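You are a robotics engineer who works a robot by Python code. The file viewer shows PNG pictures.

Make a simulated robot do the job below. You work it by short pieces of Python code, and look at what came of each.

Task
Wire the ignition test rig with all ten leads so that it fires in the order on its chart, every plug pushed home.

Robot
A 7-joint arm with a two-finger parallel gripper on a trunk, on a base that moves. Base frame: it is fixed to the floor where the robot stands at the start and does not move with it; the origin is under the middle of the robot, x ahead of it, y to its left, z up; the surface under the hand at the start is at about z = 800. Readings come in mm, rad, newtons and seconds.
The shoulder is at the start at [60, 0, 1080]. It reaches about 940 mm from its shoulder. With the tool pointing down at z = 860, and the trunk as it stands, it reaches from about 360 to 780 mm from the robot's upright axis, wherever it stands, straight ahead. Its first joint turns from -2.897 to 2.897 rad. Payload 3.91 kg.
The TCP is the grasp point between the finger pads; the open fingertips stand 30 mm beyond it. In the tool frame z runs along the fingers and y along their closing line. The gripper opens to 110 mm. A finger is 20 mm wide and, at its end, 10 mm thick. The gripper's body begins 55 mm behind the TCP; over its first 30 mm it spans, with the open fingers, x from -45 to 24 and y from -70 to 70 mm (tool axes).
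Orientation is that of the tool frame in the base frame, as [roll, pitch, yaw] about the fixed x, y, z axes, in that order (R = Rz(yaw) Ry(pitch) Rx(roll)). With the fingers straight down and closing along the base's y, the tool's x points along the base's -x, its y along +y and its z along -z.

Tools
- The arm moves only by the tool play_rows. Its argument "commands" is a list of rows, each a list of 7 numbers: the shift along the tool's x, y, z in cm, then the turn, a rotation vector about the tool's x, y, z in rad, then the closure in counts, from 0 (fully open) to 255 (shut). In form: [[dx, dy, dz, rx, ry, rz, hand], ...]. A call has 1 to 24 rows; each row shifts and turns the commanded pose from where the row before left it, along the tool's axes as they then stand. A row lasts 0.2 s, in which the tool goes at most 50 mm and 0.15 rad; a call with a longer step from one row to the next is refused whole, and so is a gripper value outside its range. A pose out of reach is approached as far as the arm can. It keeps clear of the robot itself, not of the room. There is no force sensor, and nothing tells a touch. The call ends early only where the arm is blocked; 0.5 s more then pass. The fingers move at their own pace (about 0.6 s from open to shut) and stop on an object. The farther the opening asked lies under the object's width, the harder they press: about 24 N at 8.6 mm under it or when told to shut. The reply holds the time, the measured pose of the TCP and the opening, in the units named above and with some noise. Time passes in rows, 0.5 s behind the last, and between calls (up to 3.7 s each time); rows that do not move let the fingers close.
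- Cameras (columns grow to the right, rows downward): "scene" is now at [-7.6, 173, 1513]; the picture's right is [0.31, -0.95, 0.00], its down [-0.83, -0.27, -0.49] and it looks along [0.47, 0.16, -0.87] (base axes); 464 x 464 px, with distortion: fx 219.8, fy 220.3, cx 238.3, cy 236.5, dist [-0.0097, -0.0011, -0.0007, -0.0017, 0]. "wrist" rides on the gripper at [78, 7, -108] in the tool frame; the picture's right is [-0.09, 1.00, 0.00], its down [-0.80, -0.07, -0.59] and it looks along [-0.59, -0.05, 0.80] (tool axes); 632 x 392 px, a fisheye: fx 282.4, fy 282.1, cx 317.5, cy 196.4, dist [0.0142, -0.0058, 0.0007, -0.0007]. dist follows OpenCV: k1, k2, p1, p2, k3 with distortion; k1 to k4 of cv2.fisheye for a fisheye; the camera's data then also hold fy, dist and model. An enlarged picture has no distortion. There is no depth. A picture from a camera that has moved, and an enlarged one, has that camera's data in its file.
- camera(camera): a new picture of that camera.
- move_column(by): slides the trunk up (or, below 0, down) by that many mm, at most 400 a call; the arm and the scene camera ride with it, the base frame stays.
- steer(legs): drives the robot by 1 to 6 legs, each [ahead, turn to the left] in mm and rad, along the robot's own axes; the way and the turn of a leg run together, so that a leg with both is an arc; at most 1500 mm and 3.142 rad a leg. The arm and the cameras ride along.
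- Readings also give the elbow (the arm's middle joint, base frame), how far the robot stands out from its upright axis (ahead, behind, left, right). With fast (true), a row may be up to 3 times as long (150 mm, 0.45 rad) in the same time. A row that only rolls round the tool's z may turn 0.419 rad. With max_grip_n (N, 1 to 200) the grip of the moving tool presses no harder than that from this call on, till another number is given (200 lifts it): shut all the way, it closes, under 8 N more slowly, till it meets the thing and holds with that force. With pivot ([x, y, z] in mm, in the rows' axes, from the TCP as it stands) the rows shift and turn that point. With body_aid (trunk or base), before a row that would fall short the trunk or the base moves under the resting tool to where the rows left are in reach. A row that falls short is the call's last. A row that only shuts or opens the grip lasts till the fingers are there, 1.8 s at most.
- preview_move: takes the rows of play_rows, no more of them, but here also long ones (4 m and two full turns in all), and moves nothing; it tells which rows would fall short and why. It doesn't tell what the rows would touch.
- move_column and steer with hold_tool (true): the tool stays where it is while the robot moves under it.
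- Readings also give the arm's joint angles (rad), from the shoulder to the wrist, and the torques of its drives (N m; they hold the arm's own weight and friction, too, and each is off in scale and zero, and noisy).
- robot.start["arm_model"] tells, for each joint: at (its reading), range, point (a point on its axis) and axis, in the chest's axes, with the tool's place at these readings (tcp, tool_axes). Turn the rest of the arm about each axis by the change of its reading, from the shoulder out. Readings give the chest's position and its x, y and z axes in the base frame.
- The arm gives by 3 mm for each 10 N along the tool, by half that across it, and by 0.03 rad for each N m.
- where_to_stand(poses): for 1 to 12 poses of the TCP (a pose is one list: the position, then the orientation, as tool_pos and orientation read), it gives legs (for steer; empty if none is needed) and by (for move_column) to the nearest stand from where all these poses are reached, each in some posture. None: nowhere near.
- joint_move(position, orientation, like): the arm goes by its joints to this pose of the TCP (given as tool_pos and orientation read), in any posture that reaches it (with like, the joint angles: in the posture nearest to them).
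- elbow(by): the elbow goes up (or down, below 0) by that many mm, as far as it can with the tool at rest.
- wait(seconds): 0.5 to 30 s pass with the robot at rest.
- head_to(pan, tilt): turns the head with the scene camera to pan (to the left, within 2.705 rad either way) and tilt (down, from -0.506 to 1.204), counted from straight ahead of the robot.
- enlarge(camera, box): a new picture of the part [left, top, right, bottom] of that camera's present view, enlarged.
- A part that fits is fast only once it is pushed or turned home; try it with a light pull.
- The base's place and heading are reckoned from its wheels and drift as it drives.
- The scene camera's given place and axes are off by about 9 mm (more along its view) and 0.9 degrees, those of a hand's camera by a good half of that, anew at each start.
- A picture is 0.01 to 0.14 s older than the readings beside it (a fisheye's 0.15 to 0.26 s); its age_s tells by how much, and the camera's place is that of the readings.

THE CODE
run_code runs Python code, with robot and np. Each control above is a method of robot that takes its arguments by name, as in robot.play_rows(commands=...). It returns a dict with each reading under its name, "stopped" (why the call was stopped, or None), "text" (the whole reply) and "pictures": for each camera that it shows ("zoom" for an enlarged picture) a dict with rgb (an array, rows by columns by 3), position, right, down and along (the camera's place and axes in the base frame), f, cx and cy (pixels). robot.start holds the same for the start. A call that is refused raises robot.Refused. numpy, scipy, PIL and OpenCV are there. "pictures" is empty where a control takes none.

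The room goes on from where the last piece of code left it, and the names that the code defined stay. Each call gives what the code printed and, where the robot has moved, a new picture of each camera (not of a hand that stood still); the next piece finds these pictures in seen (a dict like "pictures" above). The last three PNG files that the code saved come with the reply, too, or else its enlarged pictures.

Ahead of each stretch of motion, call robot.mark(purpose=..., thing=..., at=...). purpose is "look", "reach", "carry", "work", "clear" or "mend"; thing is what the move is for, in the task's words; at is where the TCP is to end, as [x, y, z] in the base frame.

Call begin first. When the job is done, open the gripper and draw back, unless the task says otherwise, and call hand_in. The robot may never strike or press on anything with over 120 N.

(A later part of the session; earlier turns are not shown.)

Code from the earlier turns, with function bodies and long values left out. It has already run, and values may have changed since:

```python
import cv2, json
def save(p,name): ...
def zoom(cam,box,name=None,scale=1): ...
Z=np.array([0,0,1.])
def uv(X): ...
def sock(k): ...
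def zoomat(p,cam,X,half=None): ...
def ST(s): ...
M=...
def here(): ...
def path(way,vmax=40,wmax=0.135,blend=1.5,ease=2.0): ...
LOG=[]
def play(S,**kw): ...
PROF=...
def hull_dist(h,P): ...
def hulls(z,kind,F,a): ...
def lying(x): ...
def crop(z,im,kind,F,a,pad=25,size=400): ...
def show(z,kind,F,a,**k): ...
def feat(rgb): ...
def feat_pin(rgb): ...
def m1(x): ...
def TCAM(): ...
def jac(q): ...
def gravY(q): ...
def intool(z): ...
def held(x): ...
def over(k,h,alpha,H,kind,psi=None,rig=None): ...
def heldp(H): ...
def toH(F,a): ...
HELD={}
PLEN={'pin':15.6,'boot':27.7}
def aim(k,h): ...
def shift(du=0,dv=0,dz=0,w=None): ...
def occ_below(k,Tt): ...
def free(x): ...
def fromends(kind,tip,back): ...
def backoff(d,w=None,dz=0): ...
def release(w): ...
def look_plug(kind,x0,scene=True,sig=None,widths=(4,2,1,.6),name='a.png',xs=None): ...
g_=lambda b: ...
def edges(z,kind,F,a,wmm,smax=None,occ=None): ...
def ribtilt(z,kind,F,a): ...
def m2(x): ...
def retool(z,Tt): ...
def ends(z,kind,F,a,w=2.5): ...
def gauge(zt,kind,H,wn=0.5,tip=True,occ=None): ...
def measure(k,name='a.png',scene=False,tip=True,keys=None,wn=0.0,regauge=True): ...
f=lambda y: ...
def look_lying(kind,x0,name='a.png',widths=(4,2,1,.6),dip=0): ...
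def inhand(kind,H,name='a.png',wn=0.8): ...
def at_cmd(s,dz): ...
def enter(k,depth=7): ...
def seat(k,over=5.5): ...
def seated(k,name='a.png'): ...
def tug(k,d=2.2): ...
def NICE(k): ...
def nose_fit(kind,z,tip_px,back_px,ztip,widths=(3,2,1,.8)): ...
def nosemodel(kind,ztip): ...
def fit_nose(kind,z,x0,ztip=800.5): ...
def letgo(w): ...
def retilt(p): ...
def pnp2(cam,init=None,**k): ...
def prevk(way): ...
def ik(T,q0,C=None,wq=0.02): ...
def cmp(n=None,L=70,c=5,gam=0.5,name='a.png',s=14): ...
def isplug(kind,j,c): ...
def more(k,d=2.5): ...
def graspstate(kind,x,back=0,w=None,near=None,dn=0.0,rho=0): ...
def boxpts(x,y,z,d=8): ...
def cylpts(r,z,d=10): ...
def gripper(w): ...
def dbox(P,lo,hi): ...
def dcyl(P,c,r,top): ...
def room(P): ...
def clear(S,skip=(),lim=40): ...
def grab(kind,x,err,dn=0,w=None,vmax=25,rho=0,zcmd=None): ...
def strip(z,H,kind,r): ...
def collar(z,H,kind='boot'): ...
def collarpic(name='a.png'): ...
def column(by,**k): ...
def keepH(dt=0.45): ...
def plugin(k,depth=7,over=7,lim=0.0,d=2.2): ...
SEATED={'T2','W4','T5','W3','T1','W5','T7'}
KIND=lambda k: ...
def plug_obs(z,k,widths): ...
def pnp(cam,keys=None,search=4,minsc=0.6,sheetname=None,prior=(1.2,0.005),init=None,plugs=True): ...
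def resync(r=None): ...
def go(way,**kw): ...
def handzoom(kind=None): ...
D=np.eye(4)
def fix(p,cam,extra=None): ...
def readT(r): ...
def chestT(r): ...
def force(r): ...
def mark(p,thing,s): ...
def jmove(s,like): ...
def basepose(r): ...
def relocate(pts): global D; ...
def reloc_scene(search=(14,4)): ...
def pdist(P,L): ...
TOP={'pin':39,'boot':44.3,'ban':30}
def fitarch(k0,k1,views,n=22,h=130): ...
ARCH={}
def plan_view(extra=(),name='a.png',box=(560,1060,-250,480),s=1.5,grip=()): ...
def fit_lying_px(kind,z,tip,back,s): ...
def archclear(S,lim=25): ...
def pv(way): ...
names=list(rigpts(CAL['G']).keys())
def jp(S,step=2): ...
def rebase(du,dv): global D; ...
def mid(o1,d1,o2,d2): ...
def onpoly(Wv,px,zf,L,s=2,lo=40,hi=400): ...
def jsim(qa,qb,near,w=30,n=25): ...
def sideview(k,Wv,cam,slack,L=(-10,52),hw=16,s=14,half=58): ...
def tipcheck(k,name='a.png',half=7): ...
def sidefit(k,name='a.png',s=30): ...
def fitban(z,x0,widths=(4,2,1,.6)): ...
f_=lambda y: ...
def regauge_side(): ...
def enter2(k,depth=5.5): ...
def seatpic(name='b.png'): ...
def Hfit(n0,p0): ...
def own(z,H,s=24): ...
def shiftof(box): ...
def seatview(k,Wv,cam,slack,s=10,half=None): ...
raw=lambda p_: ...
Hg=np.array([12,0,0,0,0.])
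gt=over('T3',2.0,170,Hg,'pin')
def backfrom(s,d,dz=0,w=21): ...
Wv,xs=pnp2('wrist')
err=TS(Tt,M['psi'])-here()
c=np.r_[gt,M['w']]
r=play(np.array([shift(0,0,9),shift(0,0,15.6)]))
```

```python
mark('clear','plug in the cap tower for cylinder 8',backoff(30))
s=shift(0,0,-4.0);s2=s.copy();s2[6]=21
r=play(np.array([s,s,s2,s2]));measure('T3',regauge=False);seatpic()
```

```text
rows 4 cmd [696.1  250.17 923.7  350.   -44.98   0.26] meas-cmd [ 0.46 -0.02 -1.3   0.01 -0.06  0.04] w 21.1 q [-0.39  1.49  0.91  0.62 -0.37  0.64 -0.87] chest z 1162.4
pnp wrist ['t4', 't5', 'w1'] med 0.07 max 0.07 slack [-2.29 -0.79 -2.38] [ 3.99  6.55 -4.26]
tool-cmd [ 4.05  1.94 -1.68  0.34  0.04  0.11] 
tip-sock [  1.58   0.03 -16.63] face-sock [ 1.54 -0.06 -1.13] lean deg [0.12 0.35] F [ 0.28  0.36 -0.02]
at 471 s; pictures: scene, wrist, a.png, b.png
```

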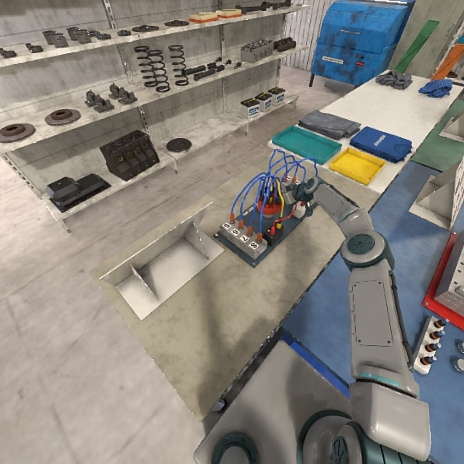

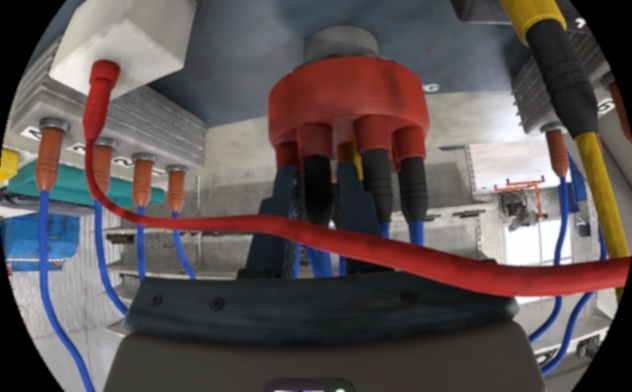

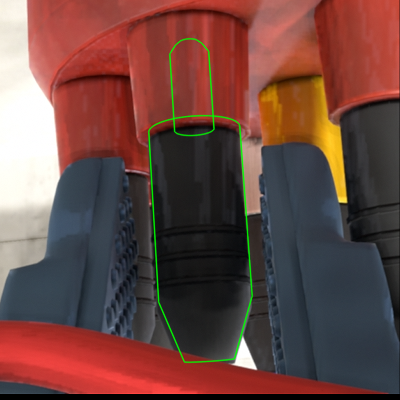

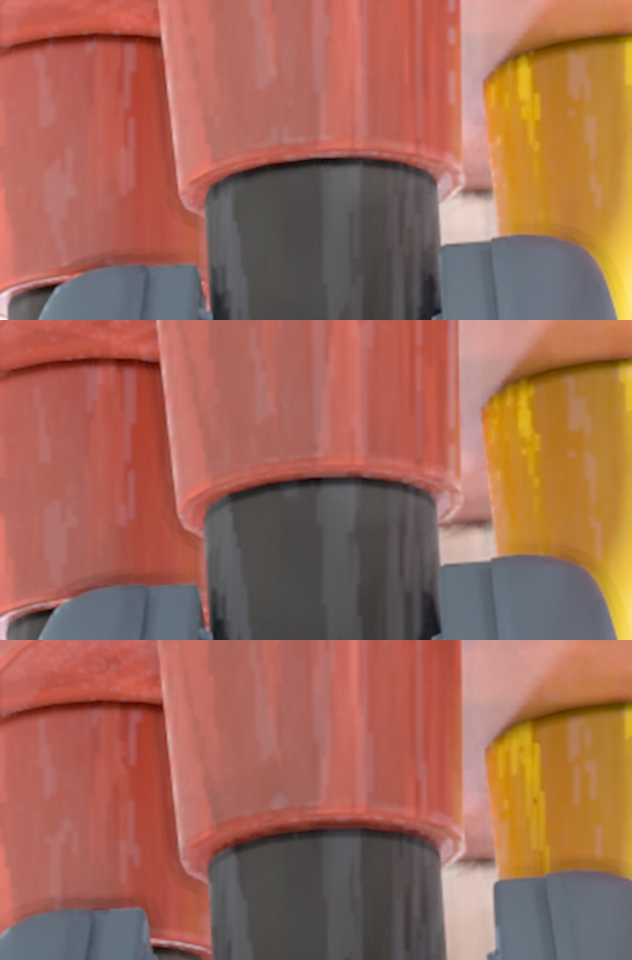

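```python
SEATED.add('T3')
end=[900,262,985,345,-43,0,105]
way=[list(backoff(32,21)),[780,238,998,350,-45,0,22],[850,245,1000,347,-44,0,60],end]
S=path(way,vmax=15);clear(S[2:],lim=25);archclear(S[2:],lim=30)
mark('clear','the rig',end)
r=go(way,vmax=26);print(force(r))
Wv,xs=pnp2('wrist')
for nm,ks in(('a.png',['T2','T3','T4','T5','TC']),('b.png',['T0','T1','T6','T7','CY']),('c.png',['W5','W6','W7','W8','CP'])):
    save(np.hstack([seatview(k,Wv,'wrist',xs) for k in ks]),nm)
```

```text
clearances {'fingers-plugs': (7, 0), 'body-plugs': (23, 0)}
arches {'fingers-T4': (7, 0), 'fingers-T3': (11, 0), 'body-TC': (21, 0), 'fingers-V12': (22, 3), 'body-V12': (28, 0)}
rows 12 cmd [900. 262. 985. 345. -43.   0.] meas-cmd [-0.02 -0.88 -0.25 -0.02 -0.26 -0.23] w 105.1 q [ 0.13  1.16  0.92  1.34 -0.33  0.47 -0.85] chest z 1162.4
[ 0.78 -1.14  0.25]
pnp wrist ['t2', 't3', 't4', 't7', 'w1', 'w5', 'w2', 'w6', 'w3', 'w4'] med 0.28 max 0.53 slack [-2.7  -3.01 -1.83] [ 0.67  4.87 -0.2 ]
at 474 s; pictures: scene, wrist, a.png, b.png, c.png
```

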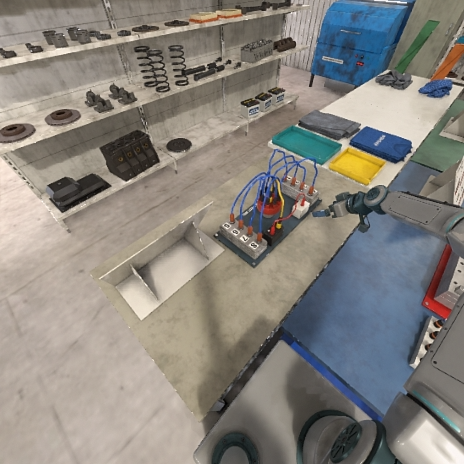

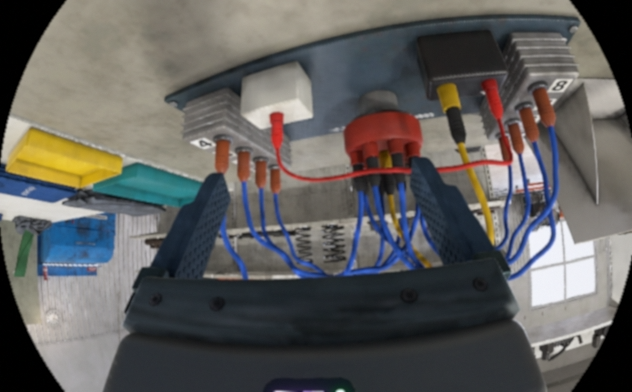

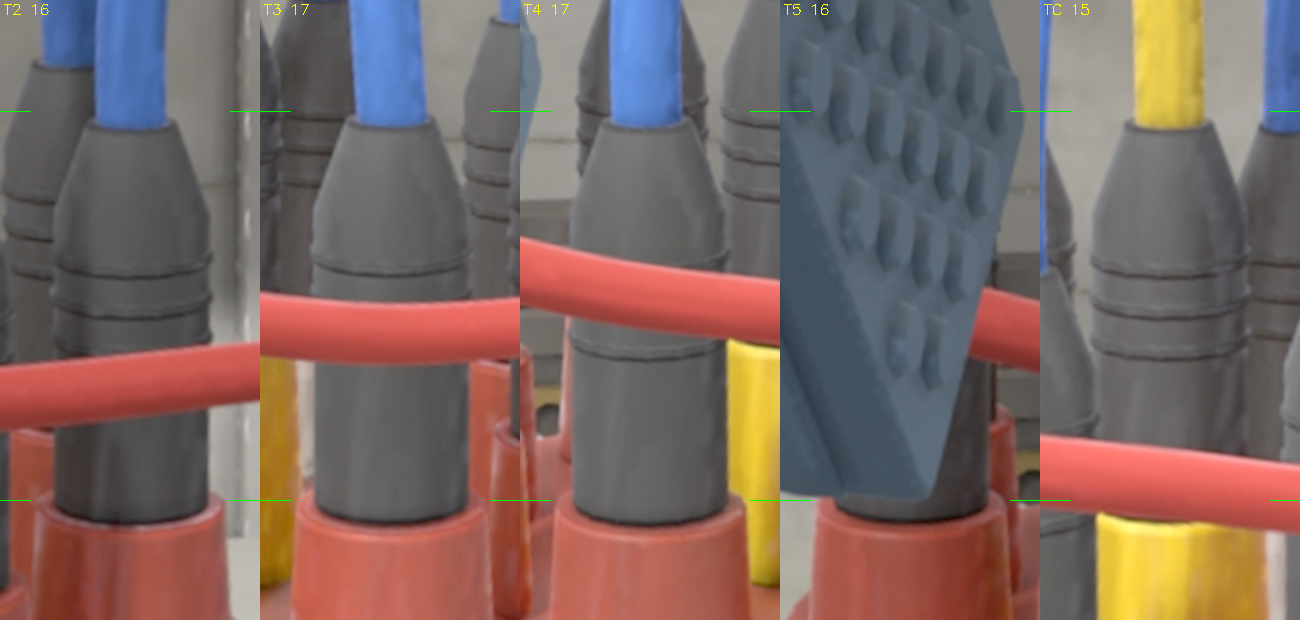

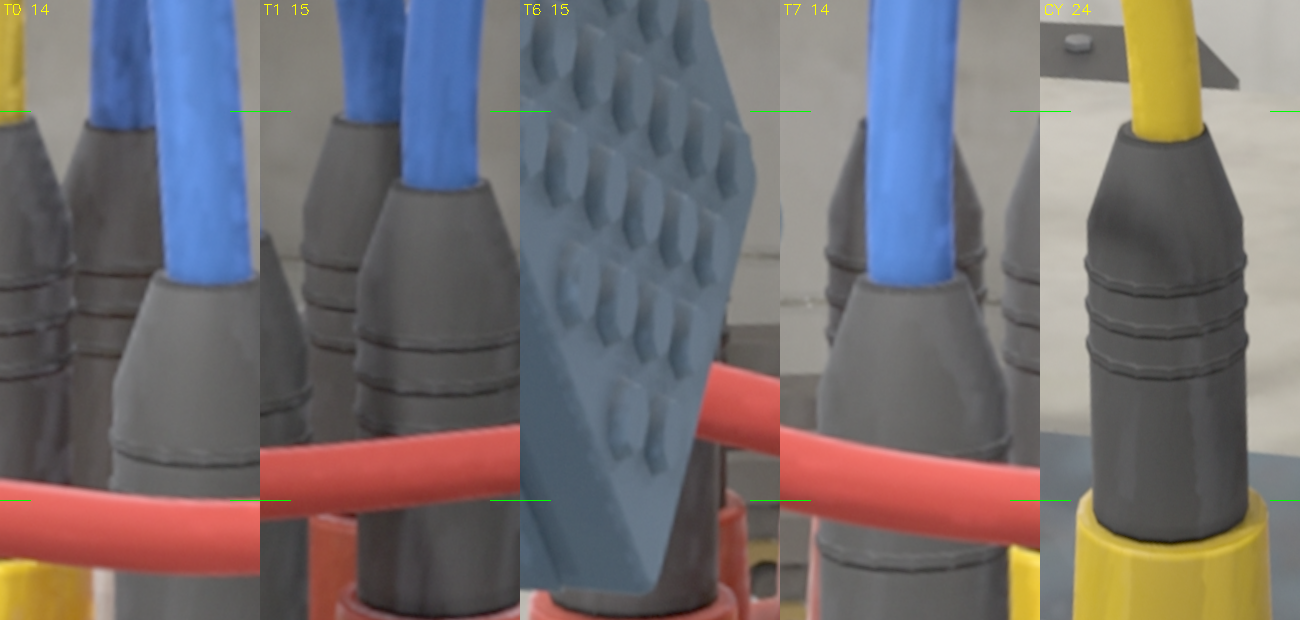

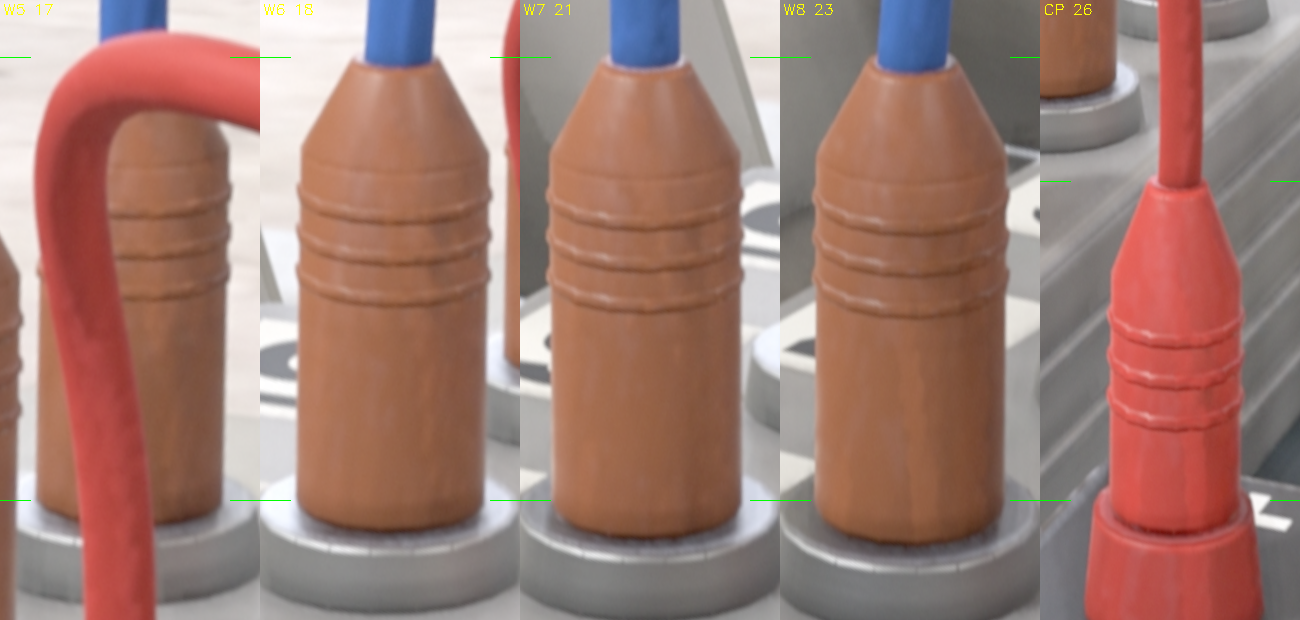

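```python
import inspect
r1 = robot.camera(camera='wrist')
r2 = robot.camera(camera='scene')
from PIL import Image
Image.fromarray(r1['pictures']['wrist']['rgb']).resize((1264,784),Image.LANCZOS).save('fin_w.png')
Image.fromarray(r2['pictures']['scene']['rgb']).resize((928,928),Image.LANCZOS).save('fin_s.png')
print(r2['text'][:1500])
```

```text
taken
at 474 s; pictures: fin_w.png, fin_s.png
```

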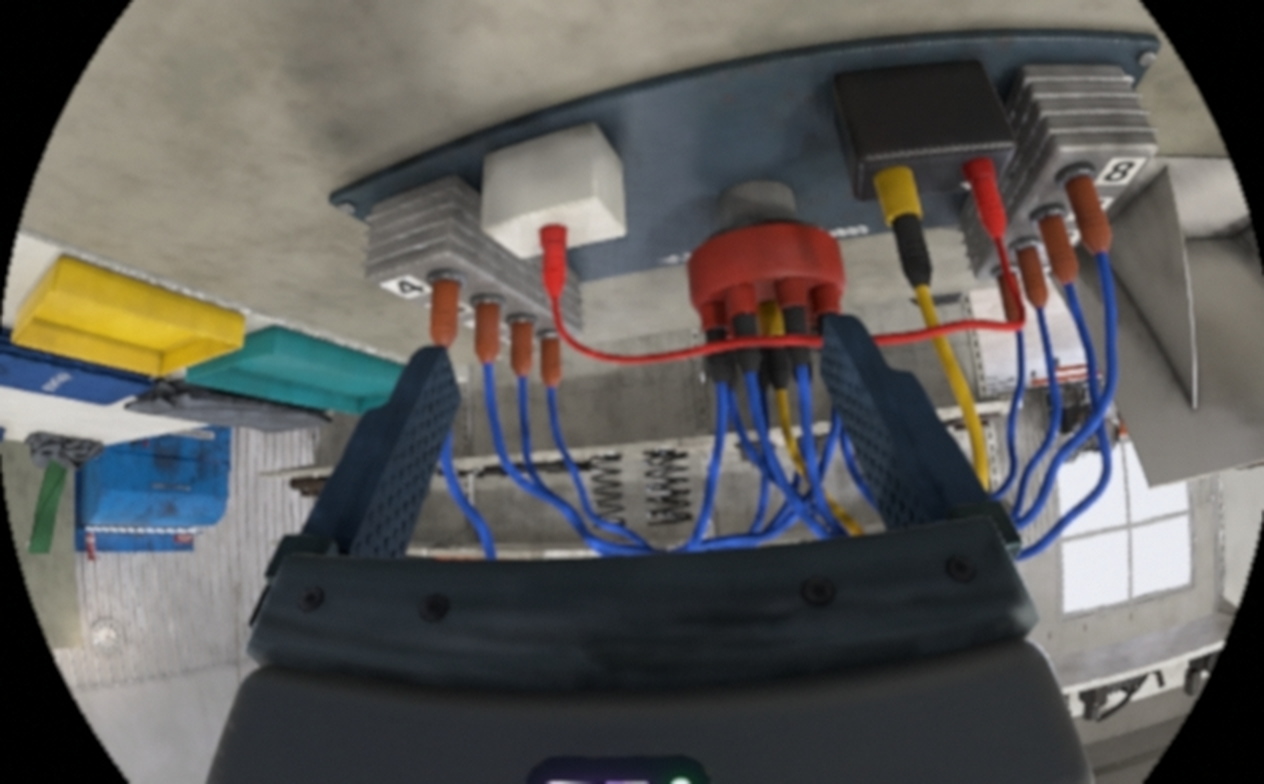

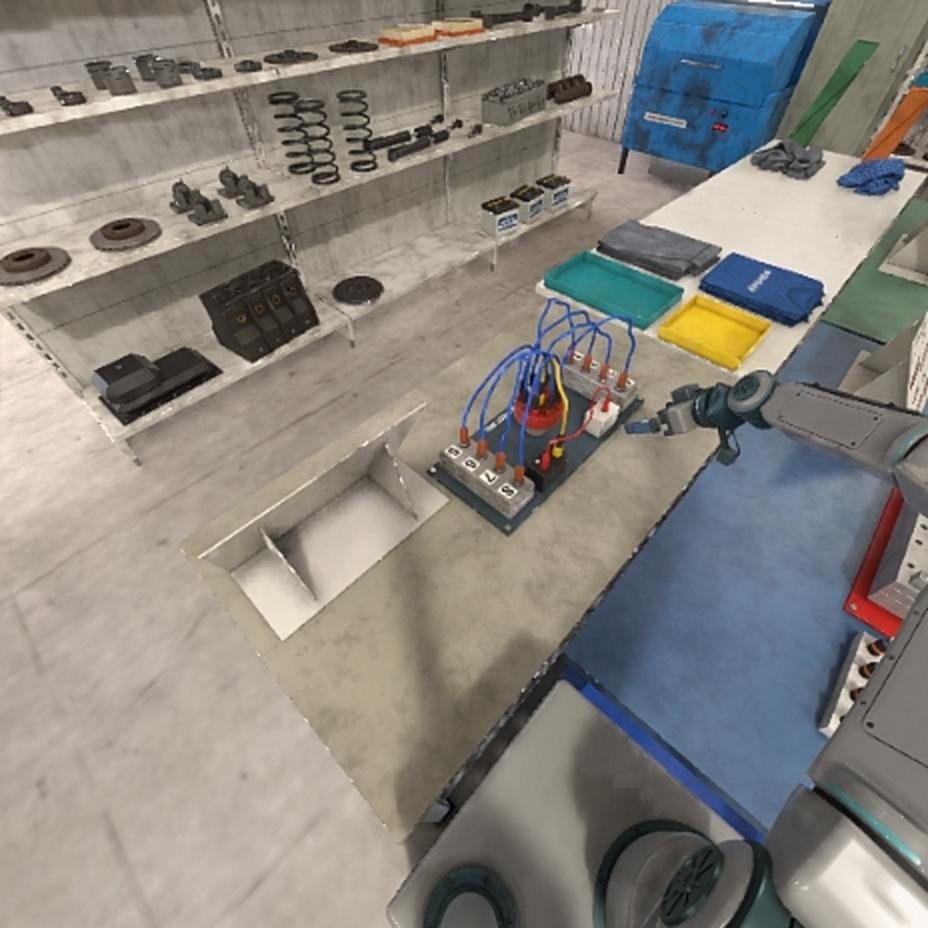

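```python
z=zoom('wrist',[335,105,435,205],None)
im=z['rgb'][::-1,::-1].astype(np.float32)
im=(255*(im/255.)**0.6).astype(np.uint8)
Image.fromarray(im).resize((1000,int(1000*im.shape[0]/im.shape[1])),Image.LANCZOS).save('capw.png')
z=zoom('scene',[245,172,293,220],None)
im=z['rgb'].astype(np.float32)
im=(255*(im/255.)**0.6).astype(np.uint8)
Image.fromarray(im).resize((1000,int(1000*im.shape[0]/im.shape[1])),Image.LANCZOS).save('caps.png')
Wv,xs=pnp2('wrist')
tiles=[seatview(k,Wv,'wrist',xs) for k in ['T0','T1','T2','T3','T4','T5','T6','T7','TC']]
Image.fromarray(np.hstack(tiles)).save('tiles.png')
```

```text
pnp wrist ['t2', 't3', 't4', 't7', 'w1', 'w5', 'w2', 'w6', 'w3', 'w4'] med 0.23 max 0.54 slack [-2.76 -3.32 -1.83] [-0.18  5.07 -0.19]
at 474 s; pictures: capw.png, caps.png
```

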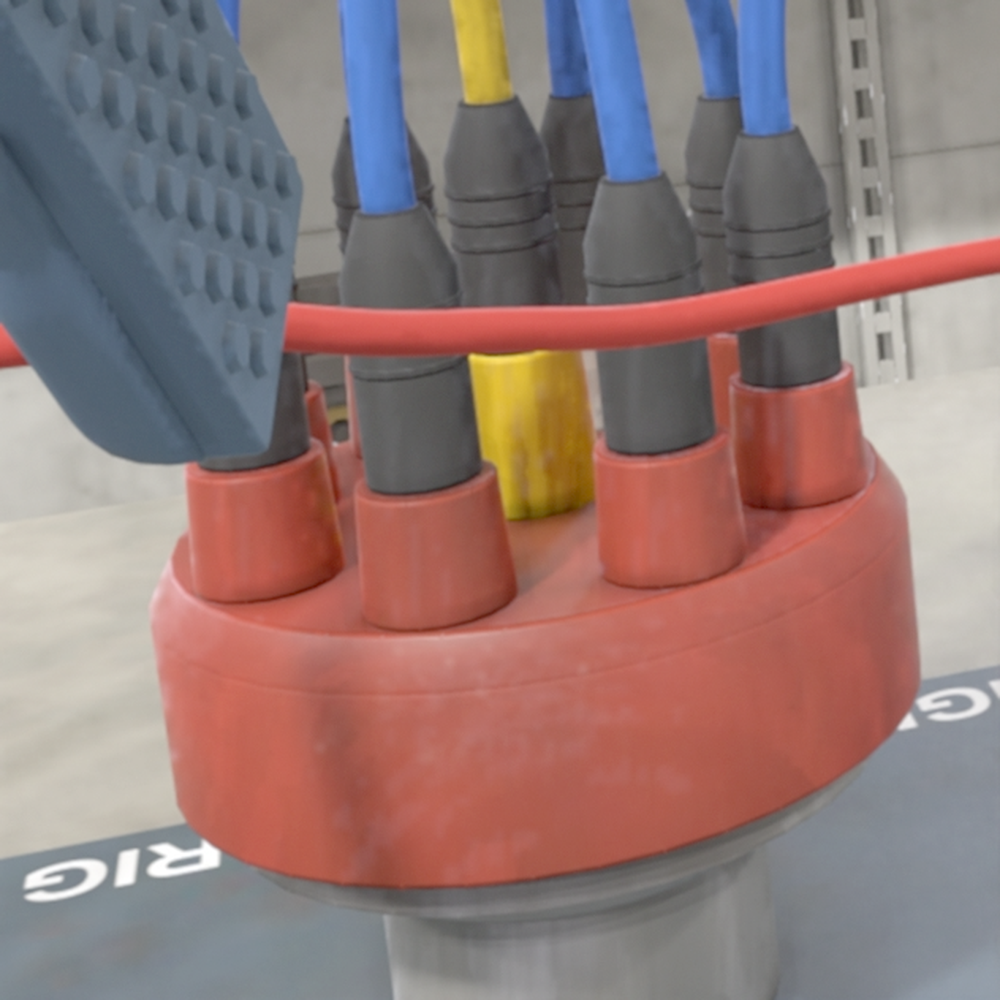

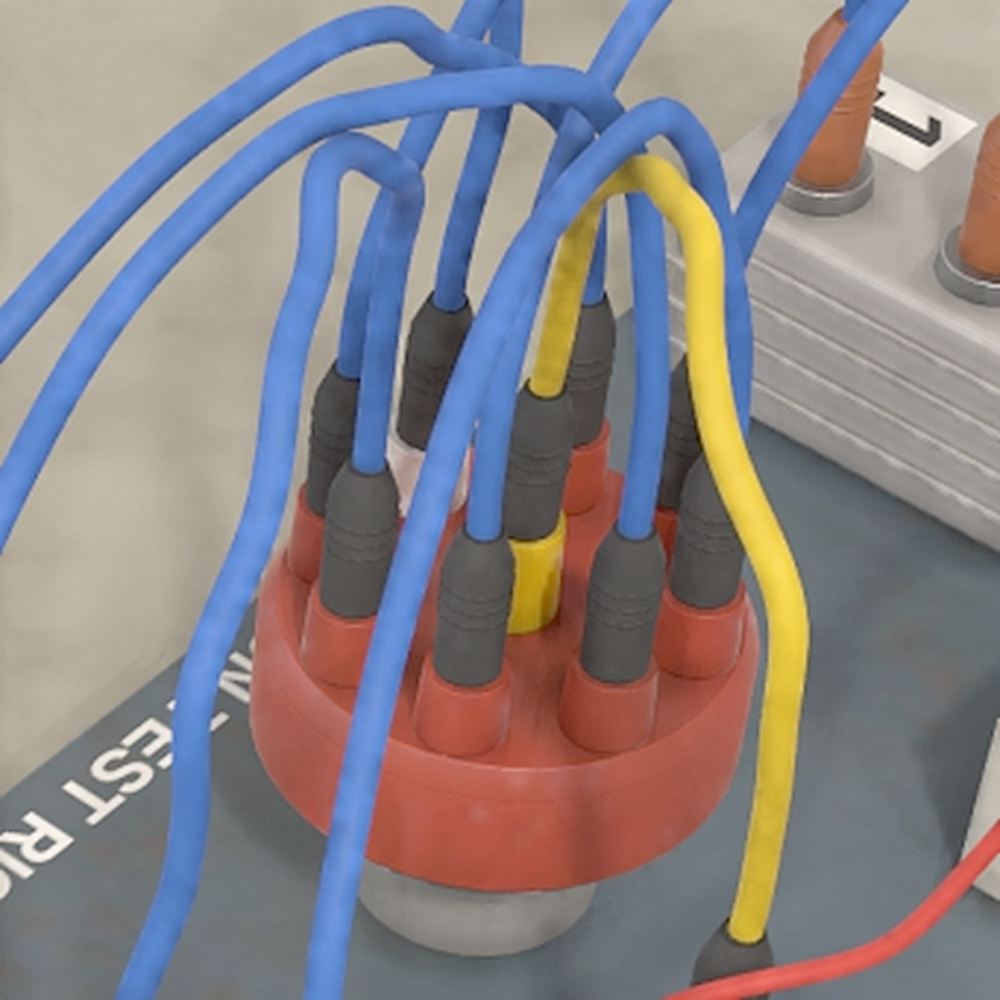

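View tiles.png

```text
The path tiles.png is not an absolute path, it should start with `/`. Maybe you meant /tiles.png?
```

```python
import os
print(os.path.abspath('tiles.png'))
T=np.hstack(tiles)
Image.fromarray(T).save('tiles2.png')
z=fix(zoomat(Wv,'wrist',sock('T1')+14*Z,14),'wrist',xs)
im=z['rgb'][::-1,::-1].astype(np.float32);im=(255*(im/255.)**0.55).astype(np.uint8)
Image.fromarray(im).resize((900,int(900*im.shape[0]/im.shape[1])),Image.LANCZOS).save('t1.png')
```

```text
/workdir/runs/start0/tiles.png
at 474 s; pictures: t1.png
```

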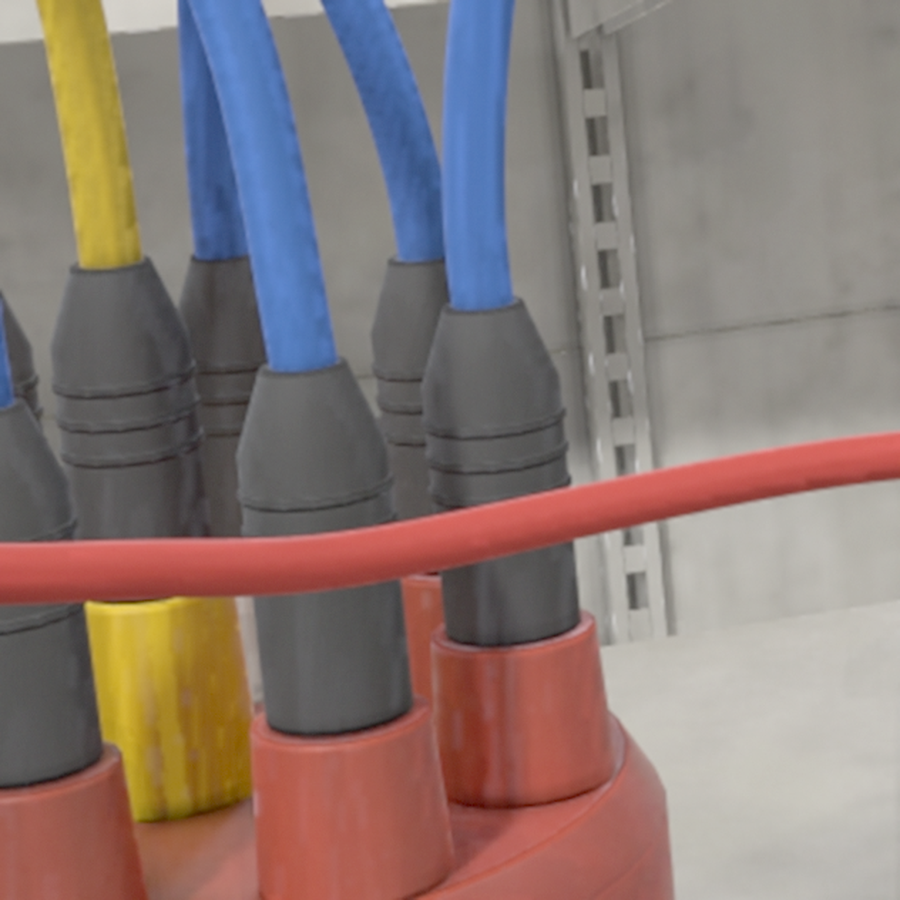

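```python
z=zoom('scene',[266,184,282,200],None)
im=z['rgb'].astype(np.float32);im=(255*(im/255.)**0.55).astype(np.uint8)
Image.fromarray(im).resize((800,int(800*im.shape[0]/im.shape[1])),Image.LANCZOS).save('t1s.png')
Image.fromarray(np.hstack(tiles[:5]+tiles[7:])).save('tiles3.png')
```

```text
at 474 s; pictures: t1s.png, tiles3.png
```

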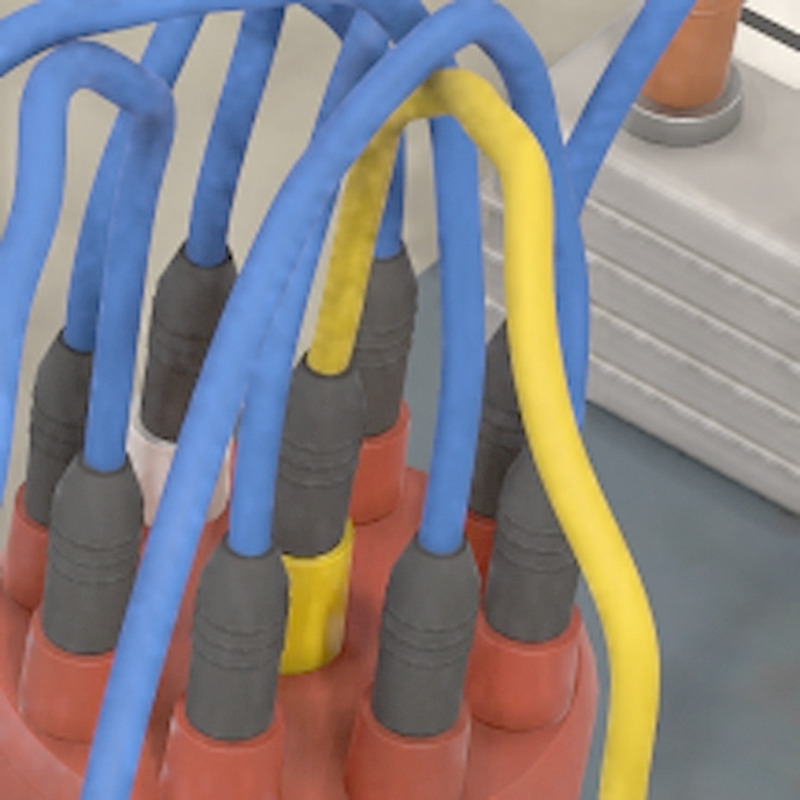

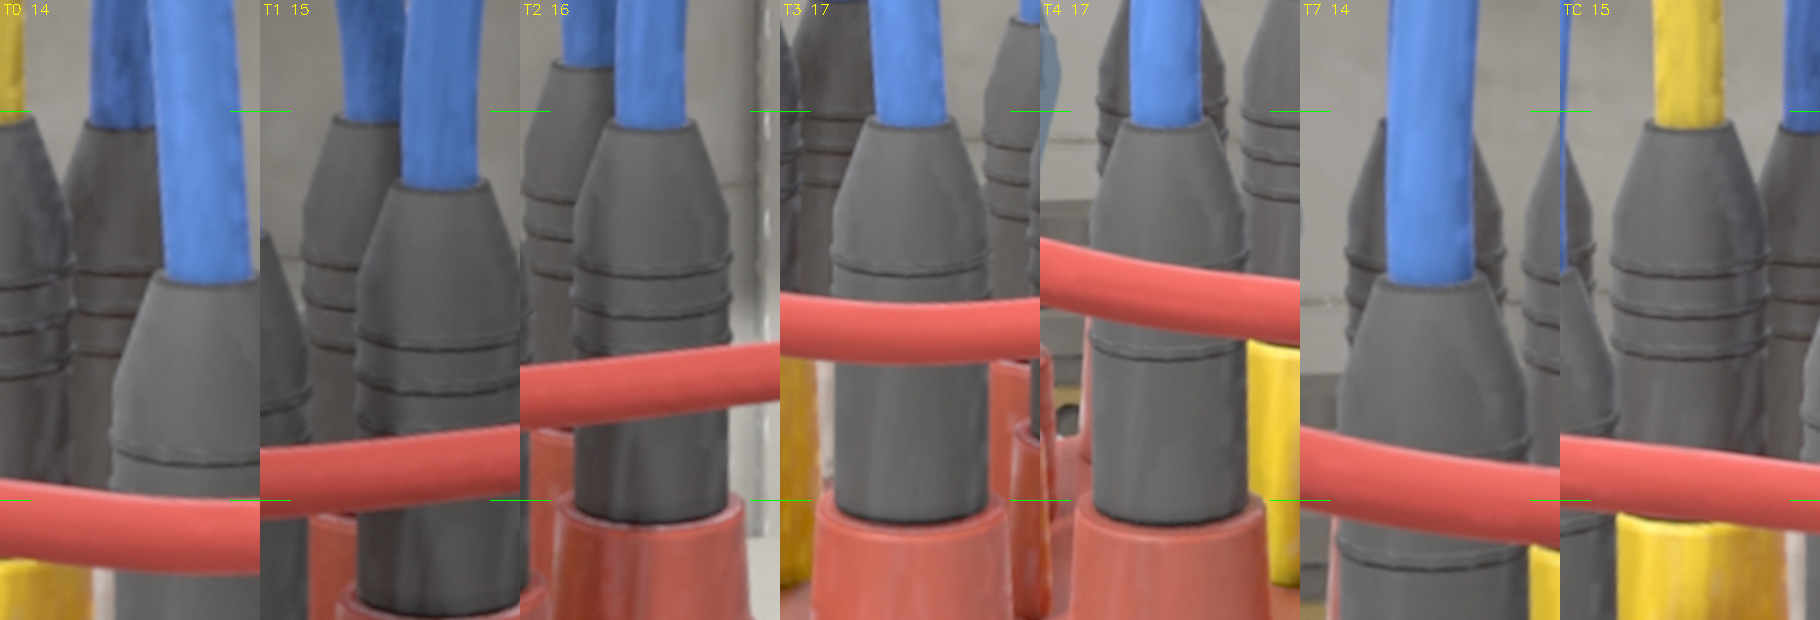

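```python
Sv,xsS=pnp2('scene')
tS=[seatview(k,Sv,'scene',xsS) for k in ['T0','T1','T2','T3','T4','T5','T6','T7','TC']]
for t in tS: cv2.line(t,(130,0),(130,620),(255,0,255),1)
Image.fromarray(np.hstack(tS[:7])).save('tilesS.png')
import types
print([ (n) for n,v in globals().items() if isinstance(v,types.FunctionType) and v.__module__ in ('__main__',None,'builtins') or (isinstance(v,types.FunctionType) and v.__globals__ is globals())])
print(sorted(os.listdir('.'))[:400])
```

```text
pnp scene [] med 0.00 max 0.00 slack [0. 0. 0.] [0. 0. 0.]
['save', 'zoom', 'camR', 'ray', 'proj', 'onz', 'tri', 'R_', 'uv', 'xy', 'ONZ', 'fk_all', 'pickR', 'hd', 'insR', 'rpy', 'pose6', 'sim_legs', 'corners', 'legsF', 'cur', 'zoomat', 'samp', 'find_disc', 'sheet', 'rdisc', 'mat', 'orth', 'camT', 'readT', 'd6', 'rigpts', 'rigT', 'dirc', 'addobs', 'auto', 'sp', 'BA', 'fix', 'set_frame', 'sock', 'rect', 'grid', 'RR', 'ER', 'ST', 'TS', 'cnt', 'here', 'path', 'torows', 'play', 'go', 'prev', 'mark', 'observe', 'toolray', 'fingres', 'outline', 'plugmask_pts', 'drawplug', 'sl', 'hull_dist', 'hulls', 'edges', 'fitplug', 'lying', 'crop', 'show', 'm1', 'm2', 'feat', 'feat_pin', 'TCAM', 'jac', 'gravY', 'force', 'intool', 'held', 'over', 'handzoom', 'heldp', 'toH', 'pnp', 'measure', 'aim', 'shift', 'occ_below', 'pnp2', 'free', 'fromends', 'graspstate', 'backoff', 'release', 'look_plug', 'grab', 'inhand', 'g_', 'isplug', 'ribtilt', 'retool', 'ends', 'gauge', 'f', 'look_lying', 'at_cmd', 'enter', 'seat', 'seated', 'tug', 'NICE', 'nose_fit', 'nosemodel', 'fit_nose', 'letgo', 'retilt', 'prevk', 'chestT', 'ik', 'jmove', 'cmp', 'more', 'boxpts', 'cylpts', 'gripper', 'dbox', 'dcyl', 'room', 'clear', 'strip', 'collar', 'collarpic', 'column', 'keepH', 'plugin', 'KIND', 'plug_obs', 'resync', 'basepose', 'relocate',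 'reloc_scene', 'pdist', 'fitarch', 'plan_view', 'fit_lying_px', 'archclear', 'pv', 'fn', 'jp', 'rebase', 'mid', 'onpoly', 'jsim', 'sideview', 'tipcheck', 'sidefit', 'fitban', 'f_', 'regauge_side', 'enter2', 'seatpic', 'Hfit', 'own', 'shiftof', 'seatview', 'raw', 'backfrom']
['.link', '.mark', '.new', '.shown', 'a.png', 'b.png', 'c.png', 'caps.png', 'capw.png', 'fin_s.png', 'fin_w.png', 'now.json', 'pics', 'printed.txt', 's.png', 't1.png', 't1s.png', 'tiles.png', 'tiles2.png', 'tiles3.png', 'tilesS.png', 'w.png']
at 474 s; pictures: tilesS.png
```

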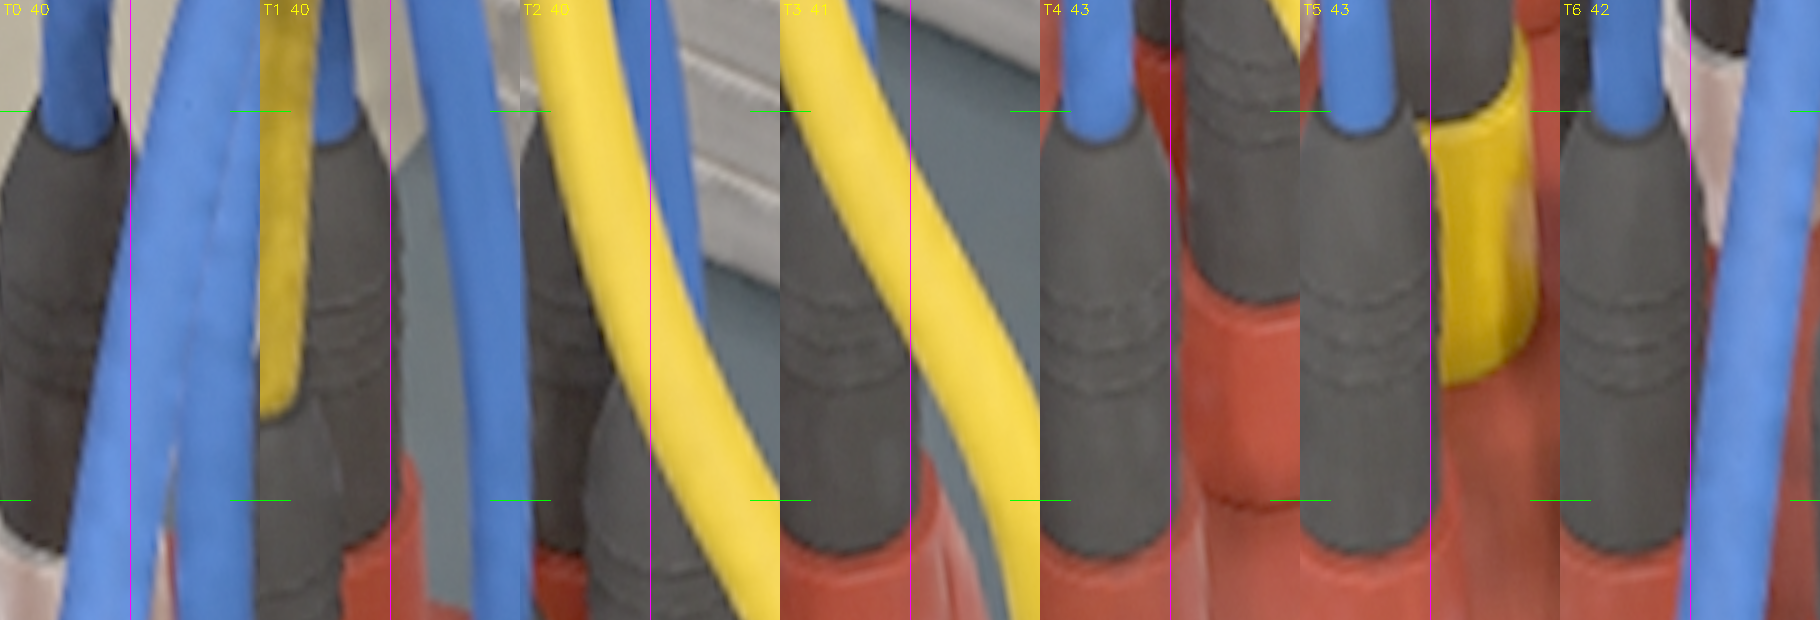

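```python
def big(k,s=20):
    t=seatview(k,Wv,'wrist',xs,s=s,half=20)
    for dx in(-7.7,0,7.7): cv2.line(t,(int((13+dx)*s),0),(int((13+dx)*s),t.shape[0]),(255,0,255),1)
    return t[150:1150]
Image.fromarray(np.hstack([big(k) for k in('T0','T1','T2')])).save('big.png')
```

```text
at 474 s; pictures: big.png
```

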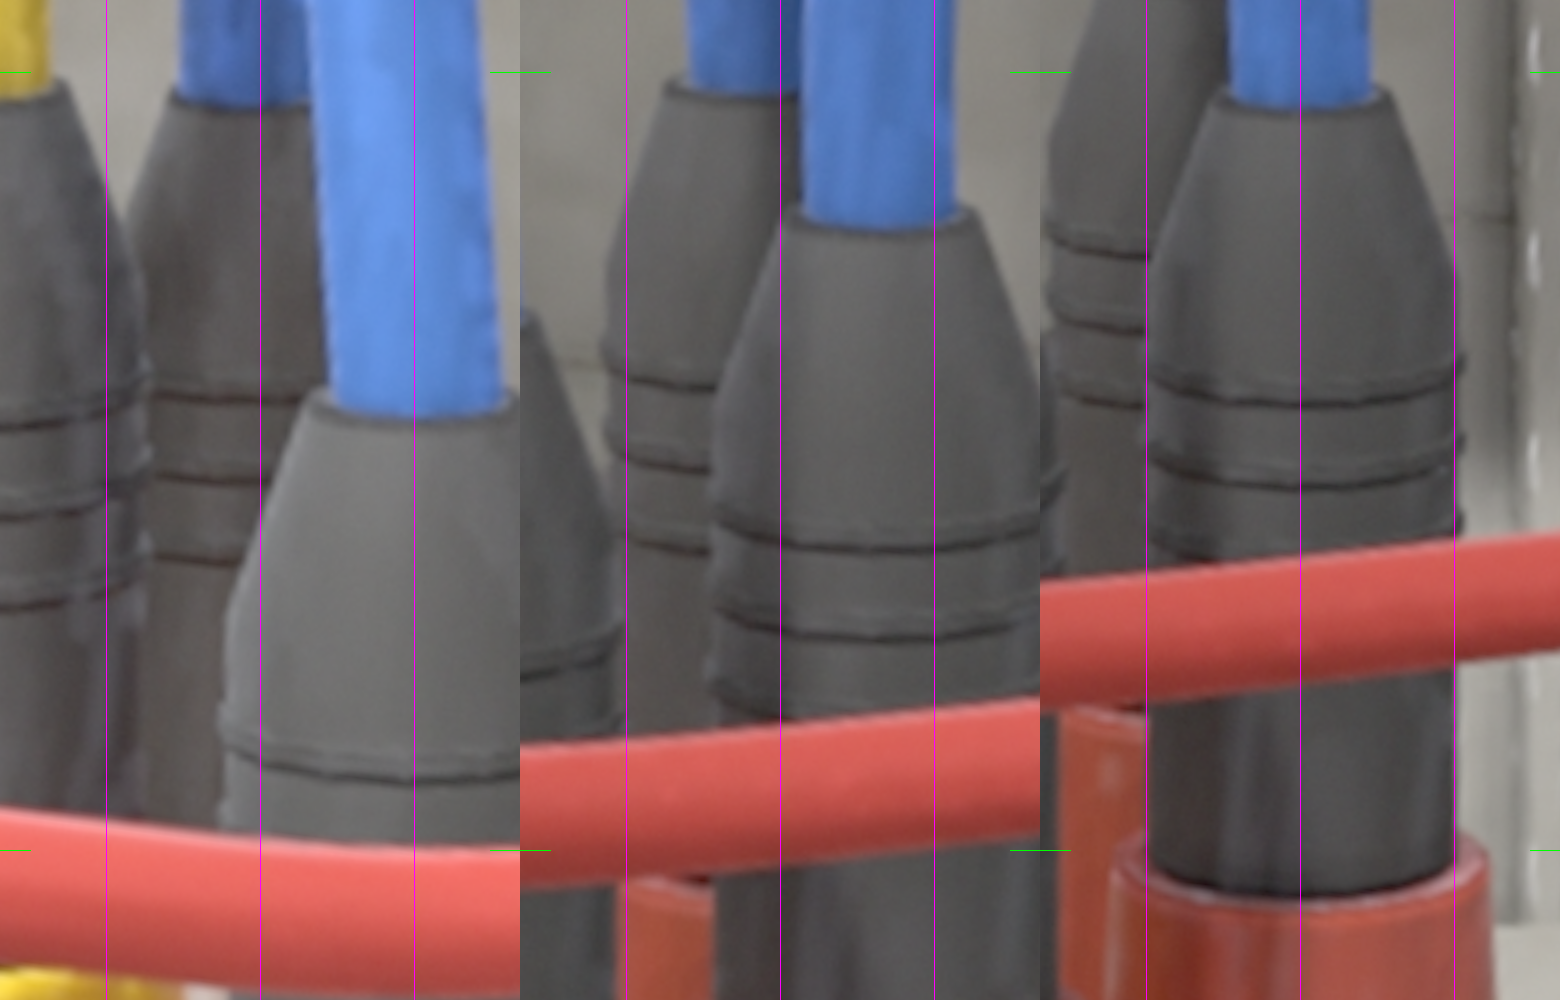

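```python
for k in names: print(k,np.round(uv(sock(k)),1))
print('ARCH',list(ARCH.keys()))
print('PROF',PROF,'TOP',TOP,'PLEN',PLEN)
print('here',here(),M['w'],M['q'])
```

```text
T0 [621.  252.  910.8]
T1 [643.8 274.8 910.8]
T2 [676.1 274.8 910.8]
T3 [699.  251.9 910.8]
T4 [699.  219.6 910.8]
T5 [676.1 196.8 910.8]
T6 [643.8 196.8 910.8]
T7 [621.  219.7 910.8]
TC [660.  235.8 917.7]
W1 [606.7 435.7 875.6]
W5 [606.7  35.9 875.6]
W2 [659.  435.7 875.6]
W6 [659.   35.9 875.6]
W3 [711.3 435.7 875.6]
W7 [711.3  35.9 875.6]
W4 [763.5 435.7 875.6]
W8 [763.5  35.9 875.6]
V12 [775.7 348.4 873.6]
CY [777.6 153.4 895.7]
CP [780.  105.  879.4]
ARCH [('T2', 'W4'), ('T5', 'W3'), ('T7', 'W2'), ('T0', 'W1'), ('T1', 'W5'), ('T6', 'W7'), ('T4', 'W6'), ('T3', 'W8'), ('brace', 'x'), ('TC', 'CY'), ('V12', 'CP')]
PROF {'pin': [(-15.5, 1.7), (-14.9, 2.4), (-13.5, 3.34), (0, 3.34), (0.01, 7.7), (28.9, 7.7), (38.9, 4.1)], 'boot': [(np.float64(-27.63520394446641), np.float64(4.054091747347328)), (np.float64(-26.191773894118043), np.float64(5.888023933642252)), (0, np.float64(5.888023933642252)), (0.01, np.float64(9.367274614784762)), (np.float64(34.53639371049427), np.float64(9.367274614784762)), (np.float64(44.28411812758884), 4.2)], 'ban': [(-14.2, 1.1), (-13.6, 1.4), (-12.1, 2.0), (0, 2.0), (0.01, 6.45), (22.8, 6.45), (31.9, 2.9)]} TOP {'pin': 39, 'boot': 44.3, 'ban': 32} PLEN {'pin': 15.5, 'boot': np.float64(27.63520394446641), 'ban': 14.2}
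here [900. 262. 985. 345. -43.   0.] 105.00000000000001 [ 0.13  1.16  0.92  1.34 -0.33  0.47 -0.85]
at 474 s; pictures: none, as the robot has not moved
```

```python
np.set_printoptions(suppress=True,precision=1,linewidth=200)
for s,r in LOG[-32:]:
    print(round(r.get('time',0),1) if 'time' in r else '', s, r['width'], np.round(force(r),0))
print(M['last']['text'])
print({k:v for k,v in M['last'].items() if k not in('pictures','text')})
print('D',D)
for k,P in ARCH.items(): print(k);print(np.round(P[::2]))
```

```text
[774.5 153.2 922.  348.  -47.7   0.2   0. ] 14.0 [ 1. -3.  4.]
 [774.5 153.2 903.5 348.  -47.7   0.2   0. ] 14.0 [-0. -2. 18.]
 [774.5 153.2 916.  348.  -47.7   0.2   0. ] 14.0 [ 1. -4.  1.]
 [774.5 153.2 919.2 348.  -47.7   0.2   0. ] 14.0 [-1. -2. -8.]
 [774.5 153.2 913.2 348.  -47.7   0.2  22. ] 22.2 [ 1. -1.  0.]
 [910. -40. 975. 358. -30.   0.  26.] 26.2 [ 1. -0. -1.]
 [695.4 -89.2 858.  459.9  45.    0.   26. ] 26.2 [ 1. -0.  1.]
 [691.1 -86.7 807.1 459.6  45.    0.    0. ] 11.4 [ 1. -0.  0.]
 [781.1 104.8 911.3 358.  -45.    0.6   0. ] 11.4 [-0.  0. -1.]
 [778.9 104.2 905.1 358.  -45.1  -0.5   0. ] 11.4 [ 2. -1.  1.]
 [779.  104.  897.7 358.  -45.   -0.3   0. ] 11.4 [ 3. -3.  4.]
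 [779.  104.  883.  358.  -45.   -0.3   0. ] 11.4 [ 2. -3. 14.]
 [779.  104.  880.5 358.  -45.   -0.3   0. ] 11.4 [ 4. -5. 20.]
 [779.  104.  894.8 358.  -45.   -0.3   0. ] 11.4 [ 2.  1. -7.]
 [779.  104.  890.3 358.  -45.   -0.3  24. ] 24.4 [ 0. -0. -0.]
 [ 816.1 -142.7  849.6  294.    24.     0.    26. ] 26.0 [2. 1. 0.]
 [ 819.9 -157.   807.8  294.4   24.3    0.     0. ] 11.6 [ 2. -1. -1.]
 [772.6 349.4 910.3 323.  -45.3   0.2   0. ] 11.6 [-0. -0. -0.]
 [772.6 347.  903.7 323.  -46.1  -0.    0. ] 11.6 [ 2. -2.  1.]
 [772.4 346.3 896.5 323.  -46.    0.1   0. ] 11.6 [-2.  3.  1.]
 [772.7 346.8 878.3 323.  -46.    0.1   0. ] 11.6 [ 0. -1. 14.]
 [772.7 346.8 875.8 323.  -46.    0.1   0. ] 11.6 [-1. -2. 16.]
 [772.7 346.8 893.6 323.  -46.    0.1   0. ] 11.6 [ 1.  2. -6.]
 [772.7 346.8 888.6 323.  -46.    0.1  22. ] 22.5 [-1.  1.  0.]
 [905. 265. 965. 330. -40.   0.  60.] 59.5 [ 0. -1.  1.]
 [717.  247.5 946.5 350.  -45.    0.   21. ] 21.7 [-2.  1. -1.]
 [696.1 250.2 927.1 350.  -45.    0.3  21. ] 21.7 [-0.  0. -0.]
 [696.1 250.2 927.1 350.  -45.    0.3   0. ] 13.8 [ 1. -2.  1.]
 [696.1 250.2 912.1 350.  -45.    0.3   0. ] 13.8 [-1. -3. 21.]
 [696.1 250.2 927.7 350.  -45.    0.3   0. ] 13.8 [ 2. -2. -7.]
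 [696.1 250.2 923.7 350.  -45.    0.3  21. ] 21.1 [ 0.  0. -0.]
 [900. 262. 985. 345. -43.   0. 105.] 105.1 [ 1. -1.  0.]
t: 473.7
tool_pos: [842.2, 524.4, 1006.6]
orientation: [3.136, 0.755, -0.032]
width: 105.1
joint angles: [0.126, 1.157, 0.916, 1.34, -0.332, 0.466, -0.853]
joint torques: [-0.47, -22.48, 7.71, -5.81, 0.33, -0.58, 0.07]
elbow: [1267.8, 363.6, 1295.3]
joints allow a turn about the tool's z of: [4.712, -2.618]
trunk travel left (down, up): [-609.0, 1.0]
robot x, y, heading: [1346.4, -50.0, 1.805]
stands out: [742.0, 252.0, 401.0, 258.0]
chest position: [1347.5, -47.6, 1162.4]
chest axes: [[-0.2349, 0.972, -0.0001], [-0.972, -0.2349, -0.0002], [-0.0002, 0.0001, 1.0]]
head pan, tilt: [0.752, 0.901]
{'stopped': None, 't': 473.7, 'tool_pos': [842.2, 524.4, 1006.6], 'orientation': [3.136, 0.755, -0.032], 'width': 105.1, 'joint angles': [0.126, 1.157, 0.916, 1.34, -0.332, 0.466, -0.853], 'joint torques': [-0.47, -22.48, 7.71, -5.81, 0.33, -0.58, 0.07], 'elbow': [1267.8, 363.6, 1295.3], "joints allow a turn about the tool's z of": [4.712, -2.618], 'trunk travel left (down, up)': [-609.0, 1.0], 'robot x, y, heading': [1346.4, -50.0, 1.805], 'stands out': [742.0, 252.0, 401.0, 258.0], 'chest position': [1347.5, -47.6, 1162.4], 'chest axes': [[-0.2349, 0.972, -0.0001], [-0.972, -0.2349, -0.0002], [-0.0002, 0.0001, 1.0]], 'head pan, tilt': [0.752, 0.901]}
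D [[  1.   -0.    0.   -6. ]
 [  0.    1.    0.  -62.3]
 [  0.    0.    1.    0. ]
 [  0.    0.    0.    1. ]]
('T2', 'W4')
[[ 676.  275.  950.]
 [ 678.  279.  988.]
 [ 689.  285. 1023.]
 [ 701.  298. 1056.]
 [ 714.  327. 1076.]
 [ 731.  359. 1087.]
 [ 747.  390. 1080.]
 [ 756.  409. 1050.]
 [ 762.  423. 1015.]
 [ 763.  432.  978.]
 [ 764.  435.  939.]]
('T5', 'W3')
[[ 676.  197.  950.]
 [ 677.  205.  986.]
 [ 684.  218. 1020.]
 [ 689.  242. 1046.]
 [ 693.  277. 1059.]
 [ 697.  314. 1062.]
 [ 704.  351. 1059.]
 [ 703.  383. 1041.]
 [ 704.  408. 1012.]
 [ 715.  424.  979.]
 [ 714.  433.  940.]]
('T7', 'W2')
[[ 621.  220.  950.]
 [ 623.  224.  987.]
 [ 627.  236. 1022.]
 [ 631.  259. 1050.]
 [ 637.  293. 1064.]
 [ 645.  329. 1069.]
 [ 648.  365. 1062.]
 [ 656.  394. 1041.]
 [ 665.  416. 1011.]
 [ 664.  432.  977.]
 [ 661.  435.  939.]]
('T0', 'W1')
[[ 621.  252.  950.]
 [ 623.  255.  989.]
 [ 621.  261. 1027.]
 [ 610.  277. 1059.]
 [ 601.  307. 1080.]
 [ 594.  342. 1081.]
 [ 584.  372. 1061.]
 [ 583.  403. 1041.]
 [ 590.  421. 1009.]
 [ 600.  429.  974.]
 [ 607.  434.  938.]]
('T1', 'W5')
[[ 644.  275.  950.]
 [ 646.  268.  987.]
 [ 643.  247. 1018.]
 [ 638.  220. 1044.]
 [ 636.  189. 1065.]
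 [ 632.  152. 1069.]
 [ 626.  117. 1057.]
 [ 622.   83. 1042.]
 [ 622.   61. 1013.]
 [ 617.   48.  976.]
 [ 611.   39.  939.]]
('T6', 'W7')
[[ 644.  197.  950.]
 [ 652.  178. 1045.]
 [ 682.  120. 1085.]
 [ 709.   74. 1062.]
 [ 719.   45. 1005.]
 [ 711.   36.  920.]]
('T4', 'W6')
[[ 699.  220.  950.]
 [ 698.  216.  995.]
 [ 696.  204. 1035.]
 [ 691.  185. 1066.]
 [ 686.  162. 1085.]
 [ 680.  135. 1091.]
 [ 675.  108. 1083.]
 [ 669.   82. 1062.]
 [ 664.   61. 1029.]
 [ 661.   45.  989.]
 [ 659.   37.  943.]]
('T3', 'W8')
[[ 699.  252.  950.]
 [ 703.  232. 1035.]
 [ 710.  168. 1073.]
 [ 718.  115. 1066.]
 [ 731.   83. 1039.]
 [ 749.   53. 1008.]
 [ 760.   39.  957.]]
('brace', 'x')
[[ 648. -149.  801.]]
('TC', 'CY')
[[ 660.  236.  957.]
 [ 690.  215. 1040.]
 [ 750.  146. 1059.]
 [ 779.  138. 1029.]
 [ 782.  143.  987.]
 [ 780.  153.  935.]]
('V12', 'CP')
[[776. 348. 906.]
 [775. 340. 933.]
 [769. 288. 948.]
 [809. 205. 962.]
 [816. 146. 964.]
 [788. 106. 950.]
 [780. 105. 911.]]
at 474 s; pictures: none, as the robot has not moved
```

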